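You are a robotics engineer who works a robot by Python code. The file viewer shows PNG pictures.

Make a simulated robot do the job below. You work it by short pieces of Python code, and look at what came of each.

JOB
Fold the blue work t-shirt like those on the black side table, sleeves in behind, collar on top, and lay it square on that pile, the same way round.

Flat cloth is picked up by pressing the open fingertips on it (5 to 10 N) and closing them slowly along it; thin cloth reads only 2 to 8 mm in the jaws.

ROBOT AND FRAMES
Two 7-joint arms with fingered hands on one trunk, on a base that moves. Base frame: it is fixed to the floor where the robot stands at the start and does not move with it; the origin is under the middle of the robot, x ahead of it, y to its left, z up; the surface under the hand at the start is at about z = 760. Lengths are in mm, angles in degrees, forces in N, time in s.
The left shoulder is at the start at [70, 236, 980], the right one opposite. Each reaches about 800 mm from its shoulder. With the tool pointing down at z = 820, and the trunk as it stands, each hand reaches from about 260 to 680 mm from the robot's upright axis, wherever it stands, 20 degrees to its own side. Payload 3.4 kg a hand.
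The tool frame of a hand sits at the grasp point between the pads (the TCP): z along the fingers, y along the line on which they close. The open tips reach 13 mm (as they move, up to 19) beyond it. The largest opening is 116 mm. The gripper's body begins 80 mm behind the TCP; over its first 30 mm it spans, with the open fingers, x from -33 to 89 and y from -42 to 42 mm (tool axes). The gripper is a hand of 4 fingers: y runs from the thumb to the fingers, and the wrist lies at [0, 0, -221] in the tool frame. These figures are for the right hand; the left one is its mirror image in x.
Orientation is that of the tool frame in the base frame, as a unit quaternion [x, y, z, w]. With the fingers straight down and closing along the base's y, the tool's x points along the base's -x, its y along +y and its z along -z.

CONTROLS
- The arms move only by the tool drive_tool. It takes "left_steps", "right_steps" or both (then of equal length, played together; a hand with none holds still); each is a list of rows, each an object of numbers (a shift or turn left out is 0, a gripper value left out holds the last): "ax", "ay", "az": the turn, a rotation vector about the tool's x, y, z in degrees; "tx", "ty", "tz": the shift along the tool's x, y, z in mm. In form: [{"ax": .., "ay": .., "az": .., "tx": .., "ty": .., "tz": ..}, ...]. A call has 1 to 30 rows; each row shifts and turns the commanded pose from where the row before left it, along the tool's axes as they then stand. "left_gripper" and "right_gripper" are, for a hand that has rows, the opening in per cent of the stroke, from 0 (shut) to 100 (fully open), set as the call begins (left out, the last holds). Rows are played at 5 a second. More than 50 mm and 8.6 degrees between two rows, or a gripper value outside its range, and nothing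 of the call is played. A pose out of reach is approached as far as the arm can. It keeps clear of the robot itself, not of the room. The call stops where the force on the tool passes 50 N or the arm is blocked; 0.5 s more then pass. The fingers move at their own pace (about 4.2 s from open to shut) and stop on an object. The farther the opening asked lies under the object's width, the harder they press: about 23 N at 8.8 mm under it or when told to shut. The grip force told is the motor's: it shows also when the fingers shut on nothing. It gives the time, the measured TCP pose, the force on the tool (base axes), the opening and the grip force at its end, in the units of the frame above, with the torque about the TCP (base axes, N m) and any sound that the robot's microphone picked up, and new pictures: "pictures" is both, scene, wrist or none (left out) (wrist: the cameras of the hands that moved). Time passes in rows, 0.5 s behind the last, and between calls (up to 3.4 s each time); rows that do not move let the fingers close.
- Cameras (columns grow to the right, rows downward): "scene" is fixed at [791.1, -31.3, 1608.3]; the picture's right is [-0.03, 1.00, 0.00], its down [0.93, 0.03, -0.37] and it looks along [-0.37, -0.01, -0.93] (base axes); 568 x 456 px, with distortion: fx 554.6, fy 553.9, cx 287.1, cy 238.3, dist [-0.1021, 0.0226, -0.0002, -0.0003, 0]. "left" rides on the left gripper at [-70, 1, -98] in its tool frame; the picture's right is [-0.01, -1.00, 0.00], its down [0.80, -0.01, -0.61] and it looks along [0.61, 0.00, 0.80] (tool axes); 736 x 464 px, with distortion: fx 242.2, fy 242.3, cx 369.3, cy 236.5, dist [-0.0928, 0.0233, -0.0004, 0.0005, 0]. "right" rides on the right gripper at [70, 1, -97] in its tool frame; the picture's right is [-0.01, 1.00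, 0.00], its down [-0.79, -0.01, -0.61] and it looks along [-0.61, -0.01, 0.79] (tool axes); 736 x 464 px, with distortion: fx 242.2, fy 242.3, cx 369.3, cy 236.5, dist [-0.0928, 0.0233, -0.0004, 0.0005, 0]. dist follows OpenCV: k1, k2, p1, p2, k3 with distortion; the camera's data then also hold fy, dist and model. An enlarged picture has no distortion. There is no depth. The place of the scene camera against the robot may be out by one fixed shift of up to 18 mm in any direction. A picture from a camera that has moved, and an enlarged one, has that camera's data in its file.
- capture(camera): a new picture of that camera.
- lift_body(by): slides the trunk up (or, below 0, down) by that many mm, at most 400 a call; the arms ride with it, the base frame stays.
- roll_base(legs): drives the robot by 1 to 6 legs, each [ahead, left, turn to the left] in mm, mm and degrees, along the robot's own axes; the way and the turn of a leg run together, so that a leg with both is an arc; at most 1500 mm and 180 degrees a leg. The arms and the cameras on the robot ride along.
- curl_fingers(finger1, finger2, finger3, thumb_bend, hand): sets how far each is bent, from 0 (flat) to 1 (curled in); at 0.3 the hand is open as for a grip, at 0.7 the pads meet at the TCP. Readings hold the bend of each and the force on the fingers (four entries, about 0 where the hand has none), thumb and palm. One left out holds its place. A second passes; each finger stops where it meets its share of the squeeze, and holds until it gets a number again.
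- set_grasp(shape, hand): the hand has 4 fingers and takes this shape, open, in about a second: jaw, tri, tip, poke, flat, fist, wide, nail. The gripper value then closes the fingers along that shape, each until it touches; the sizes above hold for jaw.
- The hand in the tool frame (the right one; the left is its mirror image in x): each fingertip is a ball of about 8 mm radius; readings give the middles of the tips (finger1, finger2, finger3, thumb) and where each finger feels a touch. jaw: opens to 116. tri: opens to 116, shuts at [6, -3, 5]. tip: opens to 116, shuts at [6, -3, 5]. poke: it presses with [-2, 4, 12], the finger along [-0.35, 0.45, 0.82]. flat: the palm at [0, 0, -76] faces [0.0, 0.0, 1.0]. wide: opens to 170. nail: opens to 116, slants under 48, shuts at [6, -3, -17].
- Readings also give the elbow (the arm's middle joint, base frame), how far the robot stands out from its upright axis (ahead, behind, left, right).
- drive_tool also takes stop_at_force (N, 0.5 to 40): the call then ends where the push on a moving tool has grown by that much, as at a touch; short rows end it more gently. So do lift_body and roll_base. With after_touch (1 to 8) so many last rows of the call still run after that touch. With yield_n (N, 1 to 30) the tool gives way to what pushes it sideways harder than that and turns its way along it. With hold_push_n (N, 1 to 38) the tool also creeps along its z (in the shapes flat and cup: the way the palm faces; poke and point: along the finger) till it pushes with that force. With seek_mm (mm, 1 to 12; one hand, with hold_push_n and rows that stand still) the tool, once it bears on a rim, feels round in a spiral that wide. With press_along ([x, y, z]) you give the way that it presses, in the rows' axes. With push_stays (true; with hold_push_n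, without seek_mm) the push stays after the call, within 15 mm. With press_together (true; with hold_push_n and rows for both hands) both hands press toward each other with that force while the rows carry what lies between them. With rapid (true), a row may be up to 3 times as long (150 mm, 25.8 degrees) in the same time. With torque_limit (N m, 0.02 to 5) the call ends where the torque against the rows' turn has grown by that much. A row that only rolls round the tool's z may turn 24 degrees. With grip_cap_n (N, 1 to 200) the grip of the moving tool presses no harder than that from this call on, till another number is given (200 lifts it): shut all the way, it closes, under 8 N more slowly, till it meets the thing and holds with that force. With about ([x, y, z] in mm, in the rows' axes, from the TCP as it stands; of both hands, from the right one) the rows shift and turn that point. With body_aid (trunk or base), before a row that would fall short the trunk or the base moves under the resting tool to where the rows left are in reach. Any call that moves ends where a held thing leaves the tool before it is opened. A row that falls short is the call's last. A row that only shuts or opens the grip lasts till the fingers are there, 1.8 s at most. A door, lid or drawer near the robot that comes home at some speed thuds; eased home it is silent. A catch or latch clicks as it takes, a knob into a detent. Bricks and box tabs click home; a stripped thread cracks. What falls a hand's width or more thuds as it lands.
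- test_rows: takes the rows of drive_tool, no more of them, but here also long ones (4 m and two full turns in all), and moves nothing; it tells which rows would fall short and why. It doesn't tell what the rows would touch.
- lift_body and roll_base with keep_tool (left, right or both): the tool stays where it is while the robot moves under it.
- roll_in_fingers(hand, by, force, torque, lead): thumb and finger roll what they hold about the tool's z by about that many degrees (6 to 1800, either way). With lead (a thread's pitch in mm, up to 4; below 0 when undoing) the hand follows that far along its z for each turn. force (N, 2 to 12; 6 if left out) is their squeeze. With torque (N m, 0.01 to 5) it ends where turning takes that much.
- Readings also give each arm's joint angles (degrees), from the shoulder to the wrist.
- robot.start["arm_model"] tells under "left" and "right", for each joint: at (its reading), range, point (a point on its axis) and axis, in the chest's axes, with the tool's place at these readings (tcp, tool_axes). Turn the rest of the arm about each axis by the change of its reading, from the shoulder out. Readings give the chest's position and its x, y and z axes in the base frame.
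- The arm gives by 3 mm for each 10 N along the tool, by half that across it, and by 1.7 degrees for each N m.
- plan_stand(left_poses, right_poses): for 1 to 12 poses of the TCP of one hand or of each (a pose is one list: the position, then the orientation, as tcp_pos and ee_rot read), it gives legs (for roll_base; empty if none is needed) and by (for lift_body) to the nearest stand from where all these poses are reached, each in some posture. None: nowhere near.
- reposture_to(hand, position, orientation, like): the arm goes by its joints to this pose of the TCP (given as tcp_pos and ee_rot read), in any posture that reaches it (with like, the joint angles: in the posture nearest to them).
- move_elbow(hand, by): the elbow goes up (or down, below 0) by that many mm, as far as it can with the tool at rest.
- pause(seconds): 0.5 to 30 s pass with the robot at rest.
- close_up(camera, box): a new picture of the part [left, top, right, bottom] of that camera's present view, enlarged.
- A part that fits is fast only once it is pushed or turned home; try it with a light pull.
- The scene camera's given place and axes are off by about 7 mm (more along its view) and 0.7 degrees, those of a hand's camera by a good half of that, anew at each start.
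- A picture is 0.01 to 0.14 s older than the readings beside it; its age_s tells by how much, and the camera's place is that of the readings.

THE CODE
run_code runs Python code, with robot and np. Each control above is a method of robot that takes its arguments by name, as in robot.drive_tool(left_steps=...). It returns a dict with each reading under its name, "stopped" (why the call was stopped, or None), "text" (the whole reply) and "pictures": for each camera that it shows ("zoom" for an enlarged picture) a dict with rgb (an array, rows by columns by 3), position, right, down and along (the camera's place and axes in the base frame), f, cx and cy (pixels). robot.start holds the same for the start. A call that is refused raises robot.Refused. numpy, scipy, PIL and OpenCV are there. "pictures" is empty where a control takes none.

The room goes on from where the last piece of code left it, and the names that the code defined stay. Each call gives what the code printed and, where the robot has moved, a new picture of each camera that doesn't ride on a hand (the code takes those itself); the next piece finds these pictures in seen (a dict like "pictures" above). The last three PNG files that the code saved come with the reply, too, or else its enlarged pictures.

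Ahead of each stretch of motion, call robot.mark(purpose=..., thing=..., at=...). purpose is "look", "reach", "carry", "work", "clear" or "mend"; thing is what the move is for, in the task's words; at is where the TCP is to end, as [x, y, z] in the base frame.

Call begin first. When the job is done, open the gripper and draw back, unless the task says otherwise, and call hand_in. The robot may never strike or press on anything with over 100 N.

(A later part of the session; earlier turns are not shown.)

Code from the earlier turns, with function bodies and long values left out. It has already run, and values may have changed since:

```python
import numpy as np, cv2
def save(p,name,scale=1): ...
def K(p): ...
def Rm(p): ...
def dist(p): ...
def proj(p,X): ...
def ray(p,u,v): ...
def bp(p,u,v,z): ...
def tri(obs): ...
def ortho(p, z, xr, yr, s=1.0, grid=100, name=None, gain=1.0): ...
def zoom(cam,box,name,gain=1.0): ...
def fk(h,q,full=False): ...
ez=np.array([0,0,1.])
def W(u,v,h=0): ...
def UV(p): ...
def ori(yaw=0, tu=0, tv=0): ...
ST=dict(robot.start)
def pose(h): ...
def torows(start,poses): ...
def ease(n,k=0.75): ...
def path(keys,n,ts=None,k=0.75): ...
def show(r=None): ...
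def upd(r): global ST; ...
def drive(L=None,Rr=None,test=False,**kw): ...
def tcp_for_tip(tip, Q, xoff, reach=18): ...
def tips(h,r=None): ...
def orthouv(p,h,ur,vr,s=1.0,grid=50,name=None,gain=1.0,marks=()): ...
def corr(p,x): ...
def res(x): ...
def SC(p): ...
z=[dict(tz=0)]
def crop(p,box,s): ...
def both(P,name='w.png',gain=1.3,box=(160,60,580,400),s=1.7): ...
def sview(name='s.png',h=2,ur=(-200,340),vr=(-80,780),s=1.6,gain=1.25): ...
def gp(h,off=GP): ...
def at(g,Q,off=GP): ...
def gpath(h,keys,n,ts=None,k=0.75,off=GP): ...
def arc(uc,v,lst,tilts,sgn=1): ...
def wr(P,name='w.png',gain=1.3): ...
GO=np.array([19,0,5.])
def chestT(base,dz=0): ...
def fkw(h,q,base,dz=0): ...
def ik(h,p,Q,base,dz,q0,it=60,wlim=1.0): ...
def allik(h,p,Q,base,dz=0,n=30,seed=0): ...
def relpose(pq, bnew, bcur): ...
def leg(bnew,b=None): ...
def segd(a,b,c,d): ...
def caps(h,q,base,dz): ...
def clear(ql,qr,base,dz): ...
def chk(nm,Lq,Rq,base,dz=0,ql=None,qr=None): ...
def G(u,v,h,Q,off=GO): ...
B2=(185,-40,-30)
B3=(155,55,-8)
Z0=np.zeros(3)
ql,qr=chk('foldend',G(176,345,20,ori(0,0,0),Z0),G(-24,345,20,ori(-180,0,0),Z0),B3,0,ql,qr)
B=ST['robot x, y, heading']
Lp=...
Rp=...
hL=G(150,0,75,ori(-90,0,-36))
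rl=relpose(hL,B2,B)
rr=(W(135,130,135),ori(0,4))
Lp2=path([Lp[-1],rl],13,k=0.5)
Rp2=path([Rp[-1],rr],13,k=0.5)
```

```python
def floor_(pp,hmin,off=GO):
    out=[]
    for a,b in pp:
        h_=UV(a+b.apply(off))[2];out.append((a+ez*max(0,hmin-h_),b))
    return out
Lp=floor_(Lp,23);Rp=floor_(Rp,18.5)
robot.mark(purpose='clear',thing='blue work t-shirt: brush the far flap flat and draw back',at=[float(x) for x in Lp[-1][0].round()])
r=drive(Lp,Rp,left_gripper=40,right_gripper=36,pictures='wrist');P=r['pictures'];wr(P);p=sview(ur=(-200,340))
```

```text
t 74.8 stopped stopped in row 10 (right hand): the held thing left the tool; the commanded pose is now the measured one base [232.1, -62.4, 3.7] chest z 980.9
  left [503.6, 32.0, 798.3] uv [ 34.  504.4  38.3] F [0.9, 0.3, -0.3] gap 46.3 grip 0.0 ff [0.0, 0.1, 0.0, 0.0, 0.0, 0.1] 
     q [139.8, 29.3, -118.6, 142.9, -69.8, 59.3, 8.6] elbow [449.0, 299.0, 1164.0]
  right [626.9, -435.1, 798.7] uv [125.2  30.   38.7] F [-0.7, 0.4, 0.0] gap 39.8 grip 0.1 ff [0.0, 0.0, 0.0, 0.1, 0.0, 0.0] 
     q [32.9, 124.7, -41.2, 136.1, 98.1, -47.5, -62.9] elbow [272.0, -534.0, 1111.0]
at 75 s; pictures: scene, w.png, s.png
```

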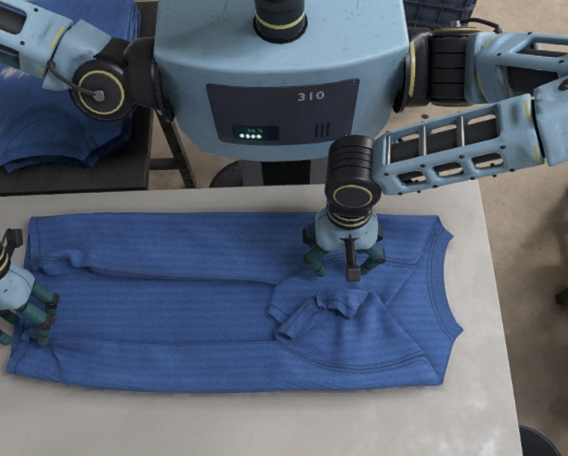

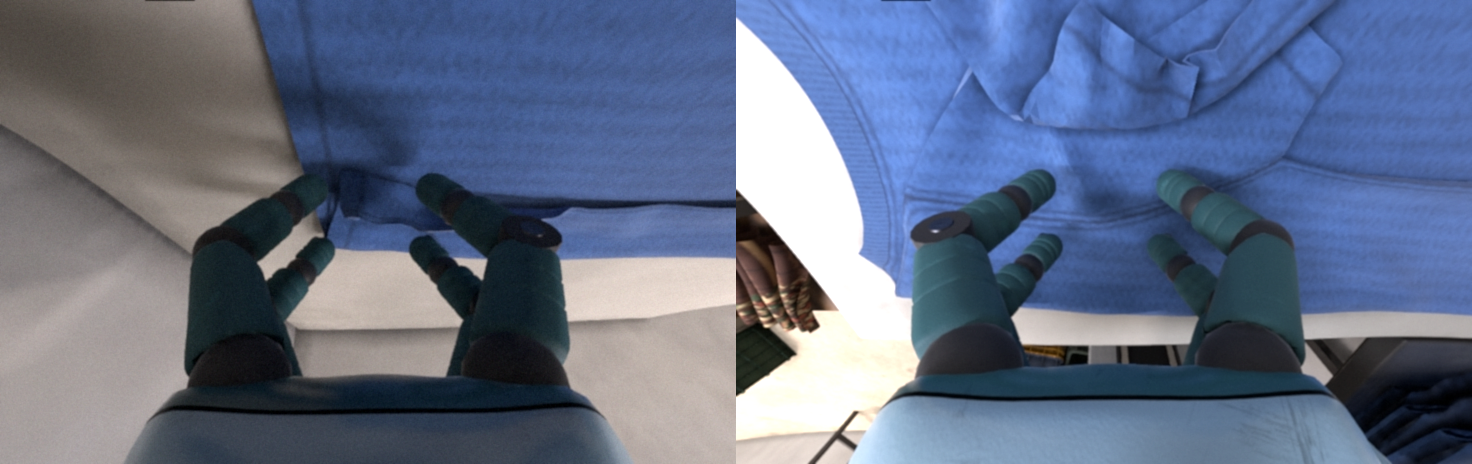

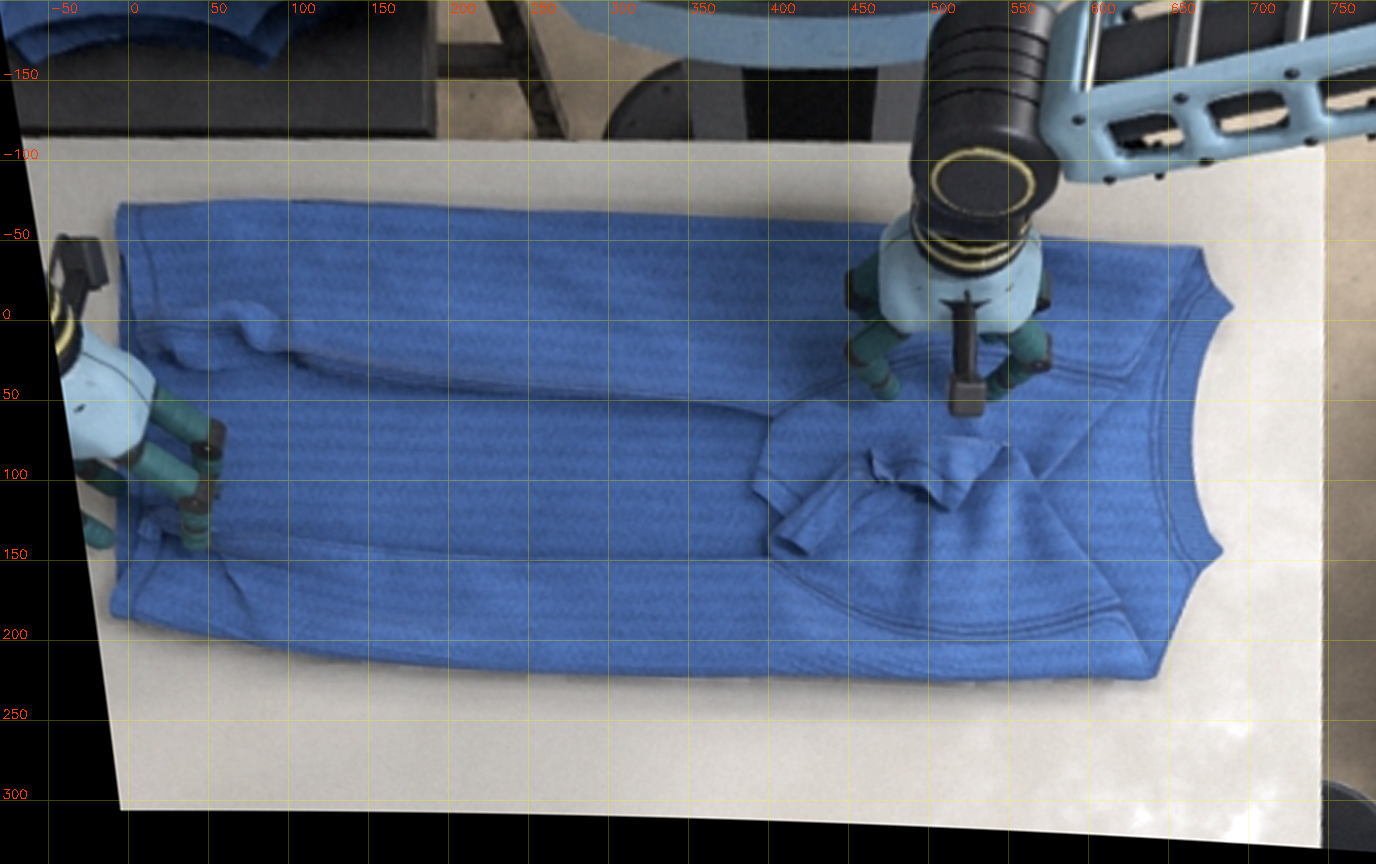

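```python
B=ST['robot x, y, heading']
hL=G(150,10,80,ori(-90,0,-36));rl=relpose(hL,B2,B)
rr=(W(135,135,140),ori(0,4))
pl,pr=pose('left'),pose('right')
Lp=path([pl,(pl[0]+[14,-10,50],ori(-6,8,-3)),rl],17,ts=[0,.22,1],k=0.7)
Rp=path([pr,(pr[0]+[0,12,40],ori(0,17)),rr],17,ts=[0,.22,1],k=0.7)
print([round(a[2]) for a,b in Lp])
t=drive(Lp,Rp,test=True)
if t['text'].startswith('every'):
    robot.mark(purpose='reach',thing='blue work t-shirt: both hem corners',at=[float(x) for x in hL[0].round()])
    r=drive(Lp,Rp)
    lg=leg(B2);print(lg)
    r=upd(robot.roll_base(legs=[lg]))
    P={c:robot.capture(camera=c)['pictures'][c] for c in('left','right')};wr(P)
    p=sview(ur=(-200,340))
```

```text
[804, 813, 824, 837, 850, 861, 869, 874, 877, 876, 874, 871, 867, 863, 860, 857, 855]
every row is in reach
left fingertips at the last pose, as now bent (base frame): [[895.0, -151.0, 864.0], [876.0, -126.0, 841.0], [826.0, -165.0, 841.0], [845.0, -190.0, 863.0]]
right fingertips at the last pose, as now bent (base frame): [[609.0, -302.0, 893.0], [647.0, -299.0, 896.0], [651.0, -357.0, 896.0], [613.0, -359.0, 893.0]]
t 78.7 stopped None base [232.1, -62.4, 3.7] chest z 980.3
  left [858.7, -156.3, 855.8] uv [375.5 292.3  95.8] F [-1.0, 0.2, 1.8] gap 46.3 grip 0.1 ff [0.1, 0.0, 0.0, 0.1, 0.1, 0.0] 
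     q [102.4, -2.0, -101.0, 51.2, -70.2, 53.0, -95.5] elbow [553.1, 156.0, 1033.0]
  right [629.9, -329.9, 899.6] uv [135.4 134.7 139.6] F [0.3, -0.4, -1.0] gap 40.1 grip 0.0 ff [0.0, 0.0, 0.0, 0.0, 0.0, 0.0] 
     q [-2.2, 127.6, 17.3, 122.6, 125.9, -77.4, -53.4] elbow [363.0, -504.0, 1153.0]
[-51.7, 11.3, -33.7]
t 80.9 stopped None base [181.3, -40.4, -29.8] chest z 980.3
  left [656.8, -465.6, 855.3] uv [153.   -2.5  95.3] F [0.3, 0.5, 1.3] gap 46.3 grip 0.2 ff [0.1, 0.0, 0.0, 0.1, 0.0, 0.1] 
     q [102.4, -1.9, -101.1, 51.4, -70.3, 52.8, -95.3] elbow [574.0, -36.0, 1033.0]
  right [370.5, -483.7, 899.7] uv [-133.9   -1.1  139.7] F [0.2, 0.0, -0.2] gap 40.1 grip 0.0 ff [0.0, 0.1, 0.0, 0.1, 0.0, 0.1] 
     q [-2.2, 127.6, 17.3, 122.5, 125.9, -77.4, -53.4] elbow [51.0, -482.0, 1153.0]
at 81 s; pictures: scene, w.png, s.png
```

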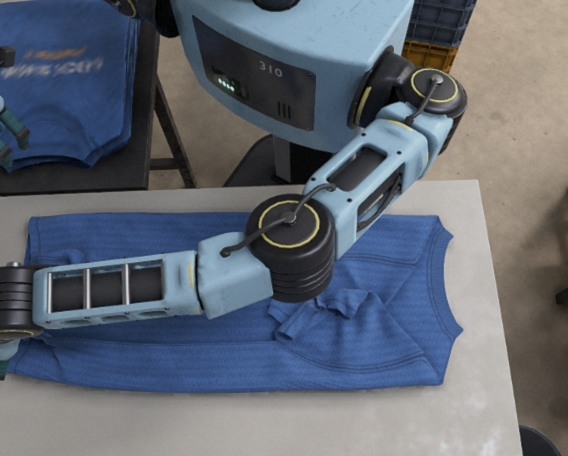

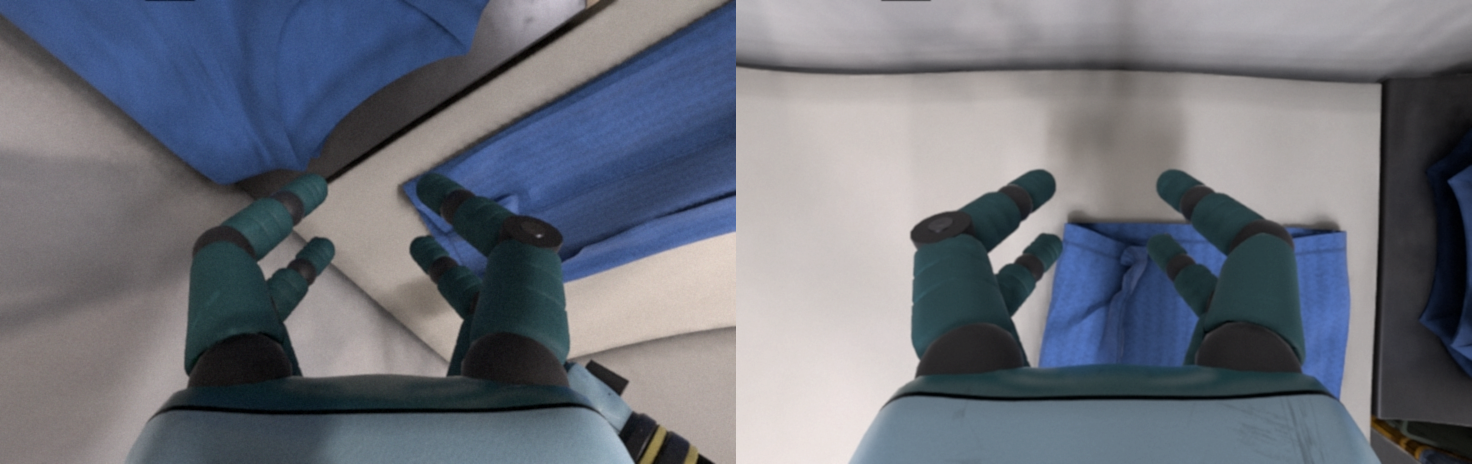

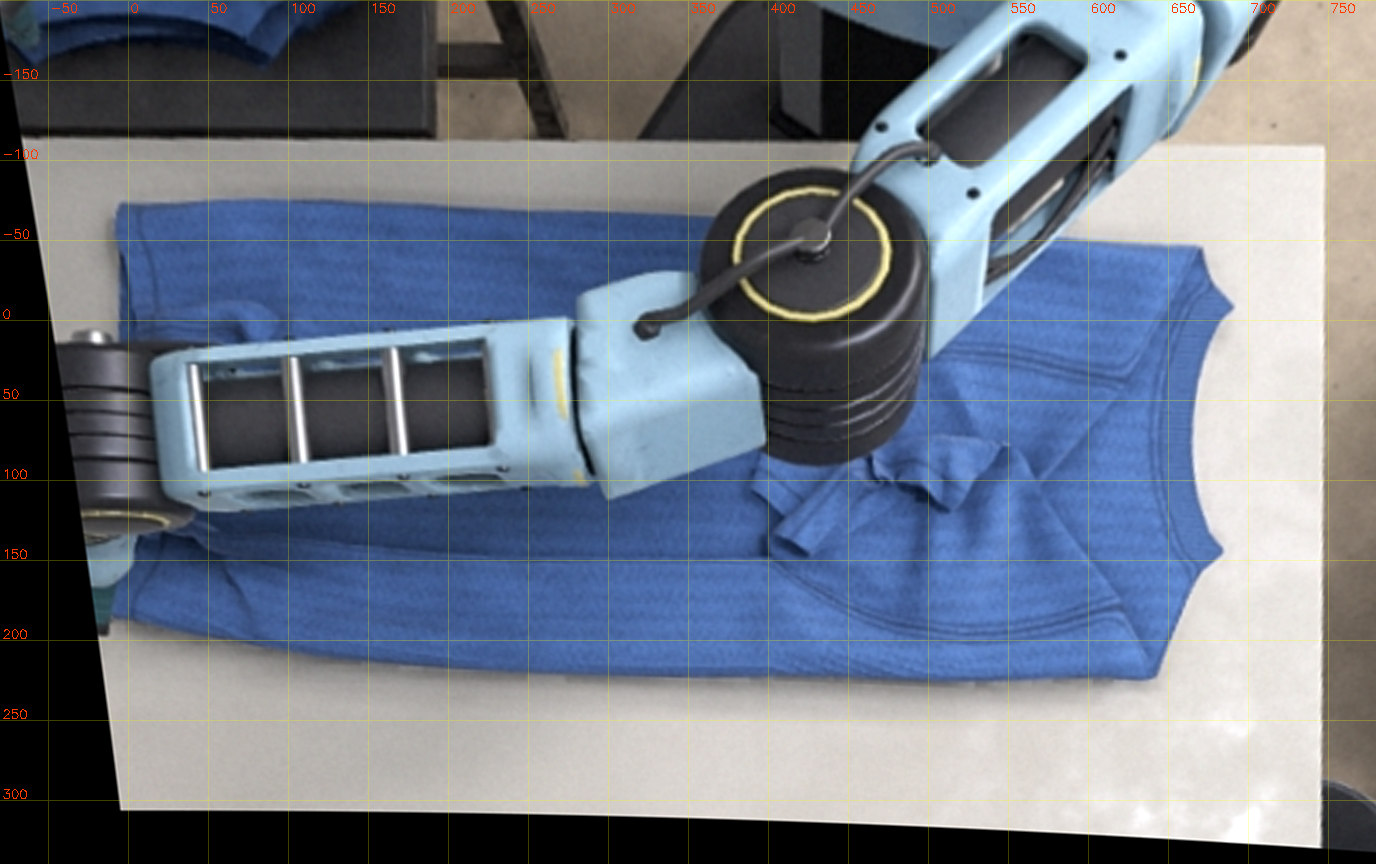

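```python
B=ST['robot x, y, heading'];q0=np.array(ST['right_joint angles']);ql=np.array(ST['left_joint angles'])
for tgt in [G(-35,30,110,ori(-90,0,-10)),G(-35,60,130,ori(-90,0,-10))]:
  for qi in ([100,55,-97,110,86,-95,21],[120,60,-110,110,100,-85,21]):
    q1,e,_=ik('right',tgt[0],tgt[1],B,0,qi,it=30,wlim=0.2);print(q1.round(),e)
    for s_ in np.linspace(0,1,7):
        q=q0+(q1-q0)*s_;P_,R_,pts,_=fkw('right',q,B)
        print('   ',UV(P_),R_.apply([0,0,1]).round(2),'wrist',UV(pts[5]),'elbow',UV(pts[3]),clear(ql,q,B,0))
```

```text
[ 110.   51.  -93.  108.   97. -102.   22.] 1.5827253637974766e-13
    [-136.1    2.2  142.8] [ 0.07 -0.05 -1.  ] wrist [-150.1   13.9  363.5] elbow [-453.3   24.6  393.7] (202, 110, 154)
    [-168.3  -44.2  144.7] [ 0.18  0.03 -0.98] wrist [-208.7  -47.   362.4] elbow [-506.2   15.5  339. ] (247, 50, 154)
    [-171.   -55.9  123. ] [ 0.26  0.14 -0.96] wrist [-230.2  -82.4  334.8] elbow [-518.2   -1.8  276. ] (252, 20, 154)
    [-141.4  -41.7  100.5] [ 0.27  0.24 -0.93] wrist [-203.8  -90.   307.5] elbow [-490.6  -24.9  227.4] (220, 13, 154)
    [-97.5 -13.6  91.2] [ 0.2   0.25 -0.95] wrist [-145.3  -66.4  300.9] elbow [-435.9  -46.2  210.8] (174, 37, 154)
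    [-59.1  10.7  96.4] [ 0.1   0.12 -0.99] wrist [-82.3 -14.4 315.2] elbow [-372.8  -55.6  232.7] (126, 42, 154)
    [-35.   12.2 118.2] [ 0.01 -0.17 -0.98] wrist [-35.   50.7 336.3] elbow [-320.4  -44.4  286.9] (91, 54, 154)
[ 121.   50. -106.  108.  102.  -96.   21.] 1.4119704397170836e-13
    [-136.1    2.2  142.8] [ 0.07 -0.05 -1.  ] wrist [-150.1   13.9  363.5] elbow [-453.3   24.6  393.7] (202, 110, 154)
    [-167.5  -43.6  144. ] [ 0.2   0.04 -0.98] wrist [-212.7  -50.1  360.7] elbow [-509.2   16.5  337.1] (246, 48, 154)
    [-164.8  -51.2  121.5] [ 0.29  0.18 -0.94] wrist [-232.6  -85.4  329.6] elbow [-520.    -1.5  272.2] (245, 18, 154)
    [-128.8  -30.4  100.5] [ 0.3   0.29 -0.91] wrist [-200.   -89.6  301.7] elbow [-488.3  -26.2  225.8] (206, 13, 154)
    [-83.3   3.2  92.8] [ 0.22  0.3  -0.93] wrist [-137.   -60.6  298. ] elbow [-430.6  -47.7  217. ] (159, 42, 154)
    [-49.6  25.5  96.9] [ 0.11  0.15 -0.98] wrist [-75.5  -6.3 314.6] elbow [-369.6  -54.3  250.4] (116, 44, 154)
    [-35.   12.2 118.2] [ 0.01 -0.17 -0.98] wrist [-35.   50.7 336.3] elbow [-326.4  -36.6  315.3] (91, 61, 154)
[ 113.   48.  -92.  109.  101. -104.   27.] 1.9576558105514134e-13
    [-136.1    2.2  142.8] [ 0.07 -0.05 -1.  ] wrist [-150.1   13.9  363.5] elbow [-453.3   24.6  393.7] (202, 110, 154)
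    [-167.3  -39.5  146.4] [ 0.19  0.04 -0.98] wrist [-209.4  -45.4  363.8] elbow [-507.    14.9  337. ] (245, 53, 154)
    [-166.8  -45.9  127.9] [ 0.27  0.17 -0.95] wrist [-229.   -78.4  338. ] elbow [-517.1   -3.5  272.2] (247, 25, 154)
    [-134.8  -26.1  110.7] [ 0.27  0.27 -0.92] wrist [-199.7  -82.3  315. ] elbow [-485.5  -27.6  224.3] (212, 21, 154)
    [-91.3   7.7 107. ] [ 0.2   0.29 -0.94] wrist [-139.7  -52.8  314.5] elbow [-426.6  -48.6  211.6] (167, 49, 154)
    [-55.6  37.1 115.7] [ 0.09  0.14 -0.99] wrist [-78.3   7.2 334. ] elbow [-361.3  -55.3  239.6] (120, 43, 154)
    [-35.   42.2 138.2] [ 0.01 -0.17 -0.98] wrist [-35.   80.7 356.3] elbow [-309.8  -38.8  300. ] (88, 59, 154)
[ 123.   47. -104.  109.  105.  -97.   25.] 2.467196197226287e-13
    [-136.1    2.2  142.8] [ 0.07 -0.05 -1.  ] wrist [-150.1   13.9  363.5] elbow [-453.3   24.6  393.7] (202, 110, 154)
    [-166.1  -38.9  146.1] [ 0.21  0.06 -0.98] wrist [-213.1  -48.3  362.3] elbow [-509.9   15.9  335.2] (243, 51, 154)
    [-160.3  -41.2  127.4] [ 0.31  0.2  -0.93] wrist [-231.   -81.   333.5] elbow [-518.6   -3.2  268.8] (240, 22, 154)
    [-122.4  -14.9  112.3] [ 0.31  0.32 -0.89] wrist [-195.7  -81.5  310.4] elbow [-483.1  -28.8  223.5] (199, 22, 154)
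    [-77.9  24.4 110.3] [ 0.22  0.34 -0.92] wrist [-131.8  -46.5  313.1] elbow [-421.7  -49.8  219. ] (151, 48, 154)
    [-47.1  51.7 117.2] [ 0.1   0.17 -0.98] wrist [-72.3  15.8 334.3] elbow [-359.3  -53.4  258.4] (111, 45, 154)
    [-35.   42.2 138.2] [ 0.01 -0.17 -0.98] wrist [-35.   80.7 356.3] elbow [-317.8  -29.8  328.7] (88, 68, 154)
at 81 s; pictures: none, as the robot has not moved
```

```python
best=[]
for (u_,v_,h_) in [(-35,90,130),(-45,120,140),(-60,120,140),(-35,140,130),(-60,160,150)]:
  for tv_ in (-10,-22):
    tgt=G(u_,v_,h_,ori(-90,0,tv_))
    for qi in ([80,50,-75,110,75,-100,21],[110,50,-95,110,95,-95,21]):
        q1,e,_=ik('right',tgt[0],tgt[1],B,0,qi,it=30,wlim=0.1)
        cs=np.array([clear(ql,q0+(q1-q0)*s_,B,0) for s_ in np.linspace(0,1,9)]).min(0)
        hm=min(UV(fkw('right',q0+(q1-q0)*s_,B)[0])[2] for s_ in np.linspace(0,1,9))
        print((u_,v_,h_,tv_),q1.round(),round(e),cs,hm)
```

```text
(-35, 90, 130, -10) [  98.   44.  -74.  112.   95. -113.   34.] 0 [ 86  30 154] 103.9
(-35, 90, 130, -10) [ 115.   45.  -94.  112.  104. -102.   32.] 0 [ 86  26 154] 111.6
(-35, 90, 130, -22) [ 107.   40.  -84.  115.   92. -114.   39.] 0 [ 85  35 154] 98.1
(-35, 90, 130, -22) [ 119.   40.  -97.  115.   98. -105.   38.] 0 [ 85  34 154] 105.6
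(-45, 120, 140, -10) [ 101.   42.  -75.  115.  100. -113.   40.] 0 [ 95  37 154] 114.1
(-45, 120, 140, -10) [ 117.   43.  -92.  115.  107. -103.   38.] 0 [ 95  34 154] 122.5
(-45, 120, 140, -22) [ 111.   37.  -85.  118.   97. -114.   45.] 0 [ 91  41 147] 110.3
(-45, 120, 140, -22) [ 121.   37.  -95.  118.  102. -106.   43.] 0 [ 91  41 144] 117.0
(-60, 120, 140, -10) [ 101.   45.  -74.  118.  101. -113.   41.] 0 [110  43 154] 116.1
(-60, 120, 140, -10) [ 118.   46.  -92.  118.  108. -103.   39.] 0 [110  40 154] 124.0
(-60, 120, 140, -22) [ 111.   40.  -85.  121.   99. -114.   46.] 0 [105  42 140] 112.4
(-60, 120, 140, -22) [ 122.   40.  -95.  121.  103. -107.   44.] 0 [105  42 137] 118.8
(-35, 140, 130, -10) [ 100.   38.  -75.  115.   99. -113.   44.] 0 [ 82  36 154] 107.8
(-35, 140, 130, -10) [ 116.   40.  -92.  115.  107. -101.   41.] 0 [ 82  34 154] 119.2
(-35, 140, 130, -22) [ 109.   33.  -85.  117.   97. -113.   48.] 0 [ 77  40 146] 105.4
(-35, 140, 130, -22) [ 120.   33.  -96.  117.  102. -105.   47.] 0 [ 77  39 142] 114.3
(-60, 160, 150, -10) [ 104.   39.  -74.  119.  106. -113.   49.] 0 [104  42 147] 124.9
(-60, 160, 150, -10) [ 119.   40.  -90.  119.  112. -103.   45.] 0 [104  42 143] 134.9
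(-60, 160, 150, -22) [ 114.   33.  -84.  120.  104. -113.   53.] 0 [ 99  43 129] 123.6
(-60, 160, 150, -22) [ 123.   33.  -93.  120.  108. -107.   51.] 0 [ 99  44 126] 131.6
at 81 s; pictures: none, as the robot has not moved
```

```python
mid=(W(-105,110,150),ori(-55,3,-4))
Rp=path([pose('right'),mid],7)
t=drive(None,Rp,test=True)
if t['text'].startswith('every'):
    r=drive(None,Rp)
    q0=np.array(ST['right_joint angles'])
    tgt=G(-45,120,125,ori(-90,0,-12))
    q1,e,_=ik('right',tgt[0],tgt[1],B,0,[112,43,-92,115,104,-103,38],it=30,wlim=0.1);print(q1.round(),e)
    cs=np.array([clear(ql,q0+(q1-q0)*s_,B,0) for s_ in np.linspace(0,1,9)]).min(0)
    hm=min(UV(fkw('right',q0+(q1-q0)*s_,B)[0])[2] for s_ in np.linspace(0,1,9));print(cs,hm)
    if cs[1]>55 and hm>85:
        r=upd(robot.reposture_to(hand='right',position=[float(x) for x in tgt[0]],orientation=[float(x) for x in tgt[1].as_quat()],like=[float(x) for x in q1]))
        print(r['text'][:200])
    P={c:robot.capture(camera=c)['pictures'][c] for c in('left','right')};wr(P)
    orthouv(P['left'],6,(-110,240),(-50,110),3,name='a.png',gain=1.3,marks=[(150-29,17),(150+29,17),(-35-29,17),(-35+29,17)])
```

```text
every row is in reach
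right fingertips at the last pose, as now bent (base frame): [[402.0, -338.0, 903.0], [426.0, -367.0, 907.0], [381.0, -404.0, 906.0], [358.0, -374.0, 903.0]]
t 82.7 stopped None base [181.3, -40.4, -29.8] chest z 979.8
  left [656.3, -465.4, 856.0] uv [152.5  -2.3  96. ] F [0.3, 0.6, 1.2] gap 46.3 grip 0.0 ff [0.0, 0.0, 0.0, 0.0, 0.0, 0.0] 
     q [102.5, -2.0, -101.1, 51.3, -70.3, 52.9, -95.2] elbow [574.0, -37.0, 1033.0]
  right [390.4, -370.6, 909.8] uv [-106.3  110.4  149.8] F [0.1, 0.3, -0.7] gap 40.1 grip 0.0 ff [0.0, 0.0, 0.1, 0.0, 0.1, 0.0] 
     q [-13.3, 136.0, 41.7, 129.1, 132.1, -76.1, -11.3] elbow [99.0, -468.0, 1179.0]
[ 116.   43.  -93.  117.  104. -102.   39.] 2.9859595863931534e-13
[ 94  43 108] 130.7
at 83 s; pictures: scene, w.png, a.png
```

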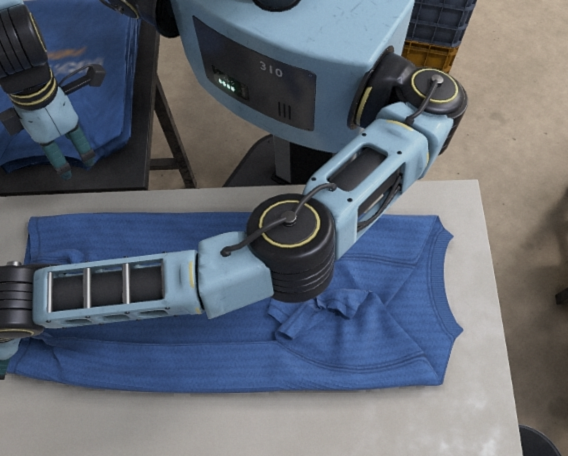

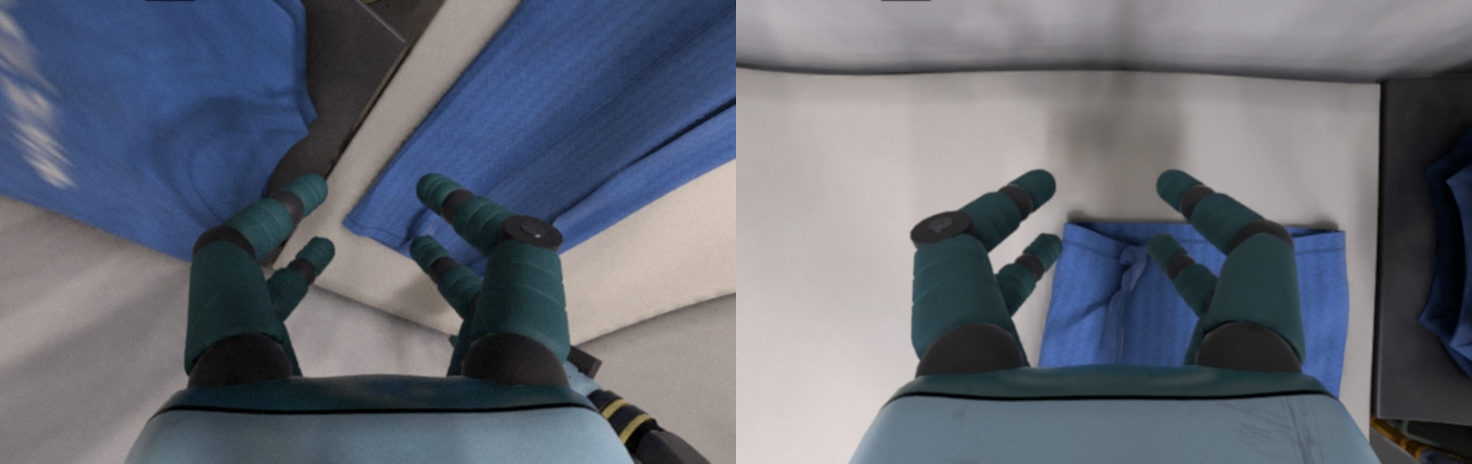

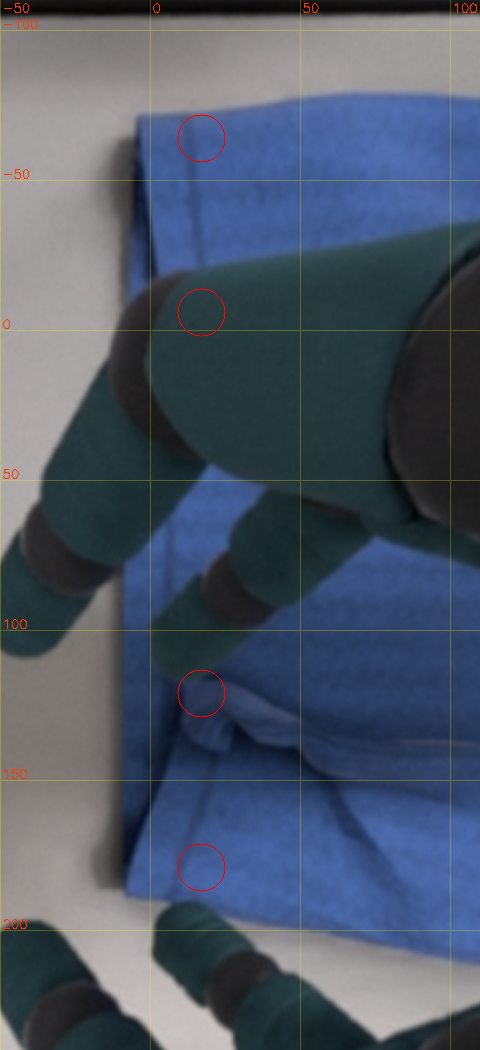

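```python
print([round(min(UV(fkw('right',q0+(q1-q0)*s_,B)[2][5])[1],UV(fkw('right',q0+(q1-q0)*s_,B)[0])[1])) for s_ in np.linspace(0,1,9)])
r=upd(robot.reposture_to(hand='right',position=[float(x) for x in tgt[0]],orientation=[float(x) for x in tgt[1].as_quat()],like=[float(x) for x in q1]))
print(r['text'][:200])
P={c:robot.capture(camera=c)['pictures'][c] for c in('left','right')};wr(P)
orthouv(P['right'],6,(-110,240),(-50,210),3,name='a.png',gain=1.5,marks=[(150-29,17),(150+29,17),(-35-29,17),(-35+29,17)])
```

```text
[114, 48, 6, -29, -40, -23, 21, 84, 102]
t 86.2 stopped None base [181.3, -40.4, -29.8] chest z 979.9
  left [656.4, -465.4, 855.9] uv [152.6  -2.3  95.9] F [0.4, 0.6, 1.0] gap 46.3 grip 0.0 ff [0.0, 0.1, 0.0, 0.1, 0.0, 0.0] 
     q [102.2, -1.9, -100.4, 51.5, -71.2, 53.2, -95.0] elbow [574.0, -36.0, 1032.0]
  right [452.0, -374.2, 894.6] uv [-45.1 102.6 134.6] F [-0.1, -0.1, -1.1] gap 40.1 grip 0.1 ff [0.1, 0.1, 0.0, 0.0, 0.0, 0.0] 
     q [113.2, 42.8, -89.4, 117.3, 103.7, -104.6, 40.7] elbow [220.0, -524.0, 1067.0]
time_s: 86.2
left_tcp_pos: [656.4, -465.4, 855.9]
left_ee_rot: [0.649, 0.695, -0.21, 0.228]
left_force: [0.4, 0.6, 1.0]
left_wrist_torque: [0.05, 0.09, -0.1]
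left_finger_gap: 46.3
left_gripper_force:
at 86 s; pictures: scene, w.png, a.png
```

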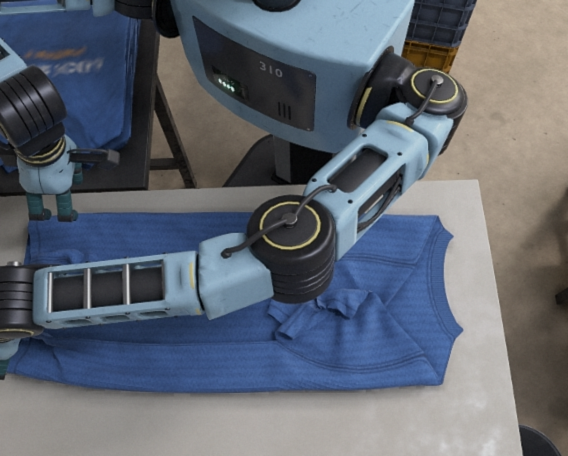

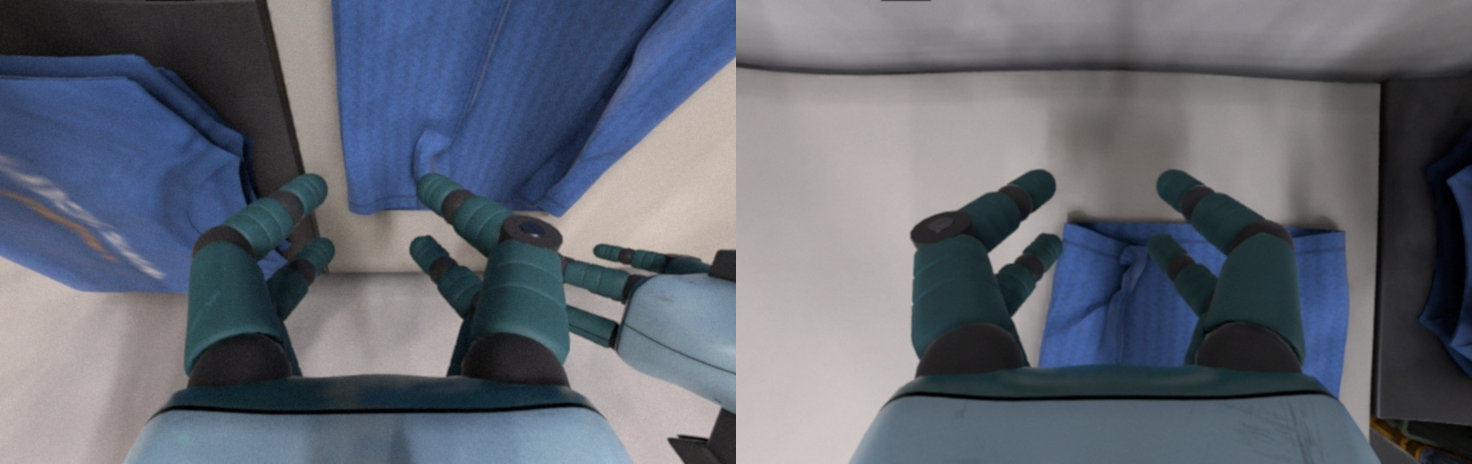

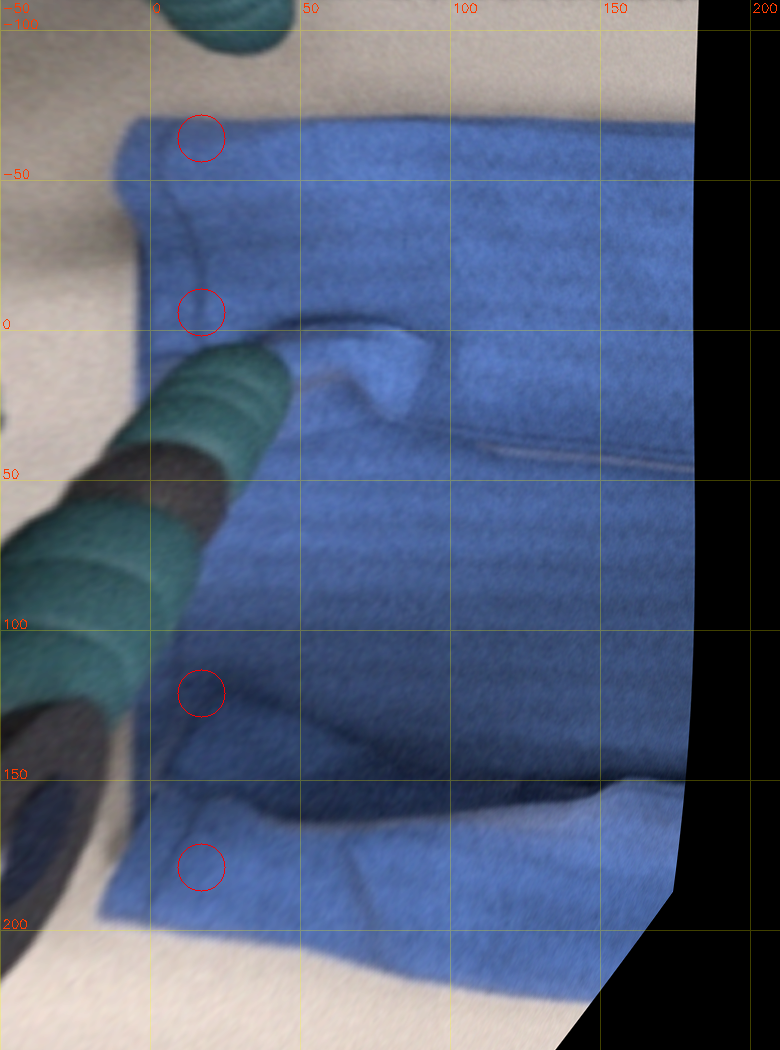

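```python
QL=ori(-90,0,-36);QR=ori(-90,0,-11)
Lp=gpath('left',[(W(145,17,50),QL),(W(145,18,17.5),QL)],10,ts=[0,.65,1],off=GO)
Rp=gpath('right',[(W(-30,24,55),QR),(W(-29,16,17.5),QR)],10,ts=[0,.7,1],off=GO)
t=drive(Lp,Rp,test=True)
if t['text'].startswith('every'):
    r=drive(Lp,Rp,left_gripper=43,right_gripper=43)
    r=upd(robot.drive_tool(left_steps=z*5,right_steps=z*5,hold_push_n=7,pictures='wrist'))
    for h in('left','right'): print(h,[UV(t).tolist() for t in tips(h)])
    both(r['pictures'],'w0.png')
```

```text
every row is in reach
left fingertips at the last pose, as now bent (base frame): [[681.0, -473.0, 801.0], [679.0, -443.0, 778.0], [616.0, -448.0, 778.0], [618.0, -478.0, 800.0]]
right fingertips at the last pose, as now bent (base frame): [[504.0, -458.0, 777.0], [507.0, -495.0, 784.0], [449.0, -499.0, 784.0], [447.0, -462.0, 777.0]]
t 88.7 stopped None base [181.3, -40.4, -29.8] chest z 979.3
  left [648.3, -458.1, 793.0] uv [145.    5.5  33. ] F [0.6, 0.7, 1.9] gap 49.2 grip 0.1 ff [0.1, 0.1, 0.1, 0.1, 0.1, 0.0] 
     q [97.8, 0.8, -104.5, 58.6, -75.8, 45.7, -90.5] elbow [585.0, -27.0, 1009.0]
  right [476.3, -477.4, 785.8] uv [-27.9  -2.   25.8] F [-0.6, -0.1, 0.0] gap 49.2 grip 0.1 ff [0.0, 0.0, 0.0, 0.0, 0.0, 0.1] 
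     q [101.5, 52.8, -98.8, 110.7, 86.1, -91.9, 23.4] elbow [187.0, -547.0, 1013.0]
t 90.1 stopped None base [181.3, -40.4, -29.8] chest z 979.4
  left [648.2, -459.8, 789.7] uv [144.8   3.9  29.7] F [-0.3, 1.1, 2.4] gap 49.4 grip 0.1 ff [0.0, 0.1, 0.0, 0.1, 0.0, 0.1] 
     q [97.2, 0.1, -104.5, 57.4, -75.7, 45.6, -91.0] elbow [584.0, -30.0, 1006.0]
  right [476.1, -478.2, 781.6] uv [-28.2  -2.8  21.6] F [-0.8, 1.2, 4.9] gap 49.7 grip 0.1 ff [0.0, 0.1, 0.1, 0.1, 0.0, 0.1] 
     q [100.9, 53.3, -99.0, 110.9, 85.5, -91.0, 23.1] elbow [185.0, -548.0, 1010.0]
left [[178.2, -13.5, 38.0], [178.0, 16.0, 14.6], [111.9, 15.3, 13.9], [112.2, -14.5, 37.1]]
right [[4.4, 15.6, 14.1], [4.9, -22.3, 21.0], [-60.7, -22.1, 20.4], [-60.5, 15.4, 12.4]]
at 90 s; pictures: scene, w0.png
```

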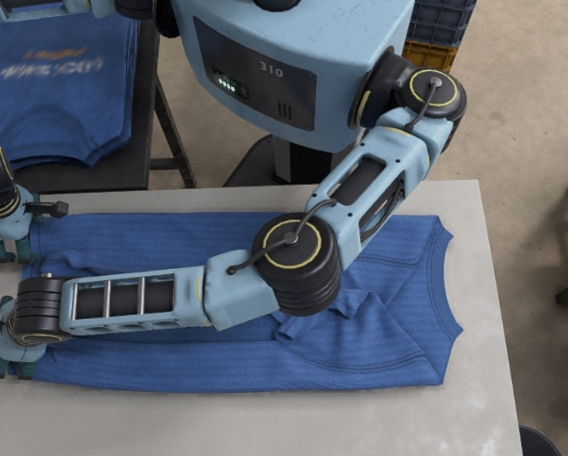

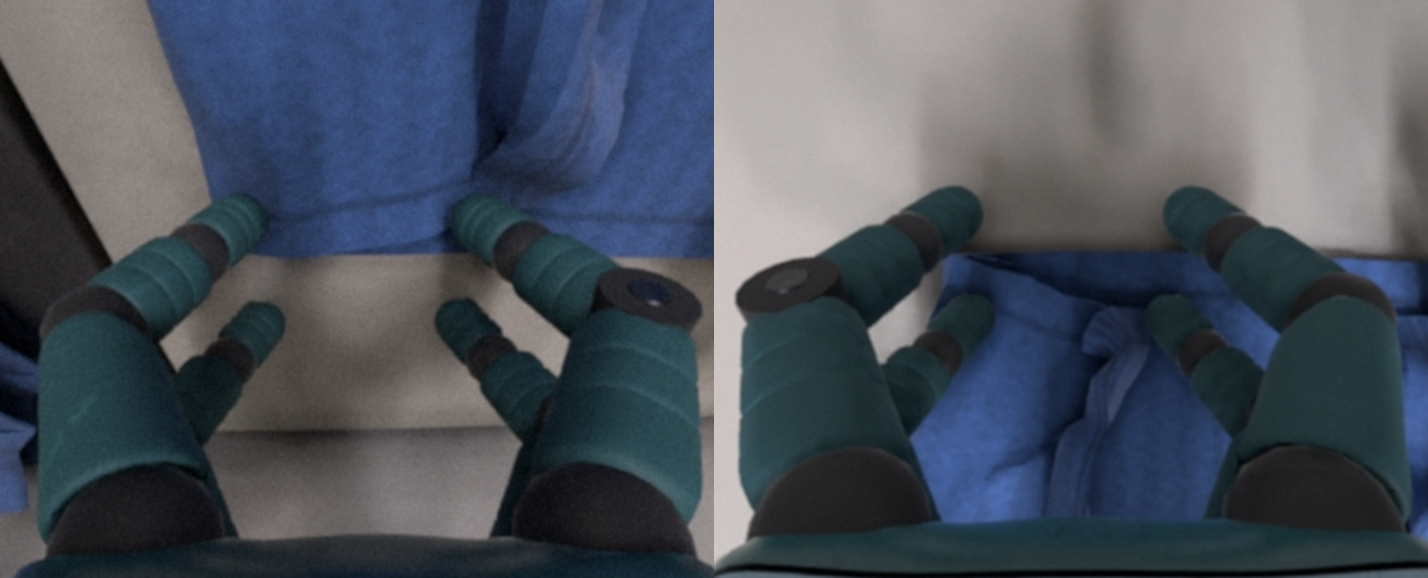

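```python
r=upd(robot.drive_tool(left_steps=z*5,right_steps=z*5,hold_push_n=8))
for h in('left','right'): print(h,[UV(t).tolist() for t in tips(h)])
if min(r['left_force'][2],r['right_force'][2])>5.5:
    r=upd(robot.drive_tool(left_steps=[dict(ty=-2.2)]*9+z*3,right_steps=[dict(ty=2.2)]*9+z*3,left_gripper=0,right_gripper=0,hold_push_n=8,pictures='wrist'))
    for h in('left','right'): print(h,[UV(t).tolist() for t in tips(h)])
    P=r['pictures'];both(P,gain=1.6);p=sview(ur=(-200,340))
```

```text
t 91.8 stopped None base [181.3, -40.4, -29.8] chest z 979.4
  left [648.1, -462.1, 786.9] uv [144.5   1.6  26.9] F [0.5, 1.8, 4.4] gap 49.7 grip 0.1 ff [0.0, 0.0, 0.0, 0.0, 0.1, 0.0] 
     q [96.6, -0.7, -104.6, 56.1, -75.8, 45.6, -91.4] elbow [581.0, -33.0, 1004.0]
  right [476.6, -477.9, 781.2] uv [-27.6  -2.5  21.2] F [-1.6, 1.1, 8.6] gap 49.4 grip 0.0 ff [0.0, 0.1, 0.1, 0.0, 0.0, 0.1] 
     q [100.7, 53.3, -98.9, 110.8, 85.4, -90.8, 23.0] elbow [185.0, -548.0, 1010.0]
left [[178.0, -15.7, 35.2], [177.6, 15.0, 13.1], [111.7, 12.9, 11.0], [112.0, -16.9, 34.2]]
right [[5.0, 15.9, 13.9], [5.4, -22.0, 20.7], [-60.2, -21.8, 19.8], [-60.0, 15.7, 11.9]]
at 92 s; pictures: scene
```

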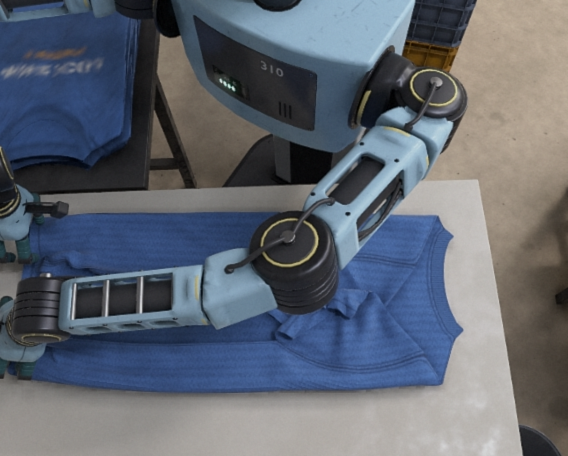

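```python
dn=pose('left')[1].inv().apply([0,0,-1.])
r=upd(robot.drive_tool(left_steps=z*4,hold_push_n=8,press_along=[float(x) for x in dn]))
for h in('left','right'): print(h,[UV(t).tolist() for t in tips(h)])
if r['left_force'][2]>5.5:
    r=upd(robot.drive_tool(left_steps=[dict(ty=-2.2)]*9+z*3,right_steps=[dict(ty=2.2)]*9+z*3,left_gripper=0,right_gripper=0,hold_push_n=8,pictures='wrist'))
    for h in('left','right'): print(h,[UV(t).tolist() for t in tips(h)])
    P=r['pictures'];both(P,gain=1.6);p=sview(ur=(-200,340))
```

```text
t 93.2 stopped None base [181.3, -40.4, -29.8] chest z 979.4
  left [648.4, -462.1, 786.8] uv [144.8   1.6  26.8] F [0.5, 2.3, 6.7] gap 49.4 grip 0.2 ff [0.1, 0.0, 0.0, 0.0, 0.0, 0.1] 
     q [96.6, -0.9, -104.6, 55.9, -75.9, 45.6, -91.5] elbow [581.0, -34.0, 1004.0]
  right [476.4, -477.8, 781.7] uv [-27.8  -2.4  21.7] F [-1.8, 0.9, 9.2] gap 49.2 grip 0.1 ff [0.0, 0.0, 0.1, 0.0, 0.0, 0.0] 
     q [100.7, 53.3, -98.9, 110.7, 85.4, -90.7, 23.0] elbow [185.0, -548.0, 1010.0]
left [[178.3, -15.8, 35.2], [177.8, 14.7, 12.1], [112.0, 12.9, 10.9], [112.3, -16.9, 34.0]]
right [[5.1, 15.7, 13.8], [5.2, -21.9, 21.3], [-60.4, -21.7, 20.3], [-60.2, 15.8, 12.4]]
t 96.2 stopped None base [181.4, -40.4, -29.8] chest z 979.4
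  left [629.6, -464.1, 785.4] uv [125.9   0.8  25.4] F [0.8, 1.6, 6.1] gap 0.0 grip 23.1 ff [0.1, 0.1, 0.0, 0.0, 0.1, 0.0] 
     q [97.8, -0.9, -105.8, 59.9, -77.6, 44.4, -86.7] elbow [581.0, -34.0, 1009.0]
  right [496.6, -476.9, 780.4] uv [-7.6 -2.9 20.4] F [1.2, 0.4, 6.8] gap 0.0 grip 23.4 ff [0.0, 0.0, 0.0, 0.0, 0.0, 0.0] 
     q [99.9, 49.3, -98.4, 106.0, 85.4, -90.6, 22.5] elbow [204.0, -543.0, 1010.0]
left [[133.2, -18.4, 32.2], [150.8, 15.1, 12.2], [136.0, 16.8, 15.4], [123.3, -17.5, 33.4]]
right [[15.6, 15.5, 14.5], [-3.1, -22.8, 18.1], [-12.8, -22.7, 19.0], [-4.5, 14.1, 14.0]]
at 96 s; pictures: scene, w.png, s.png
```

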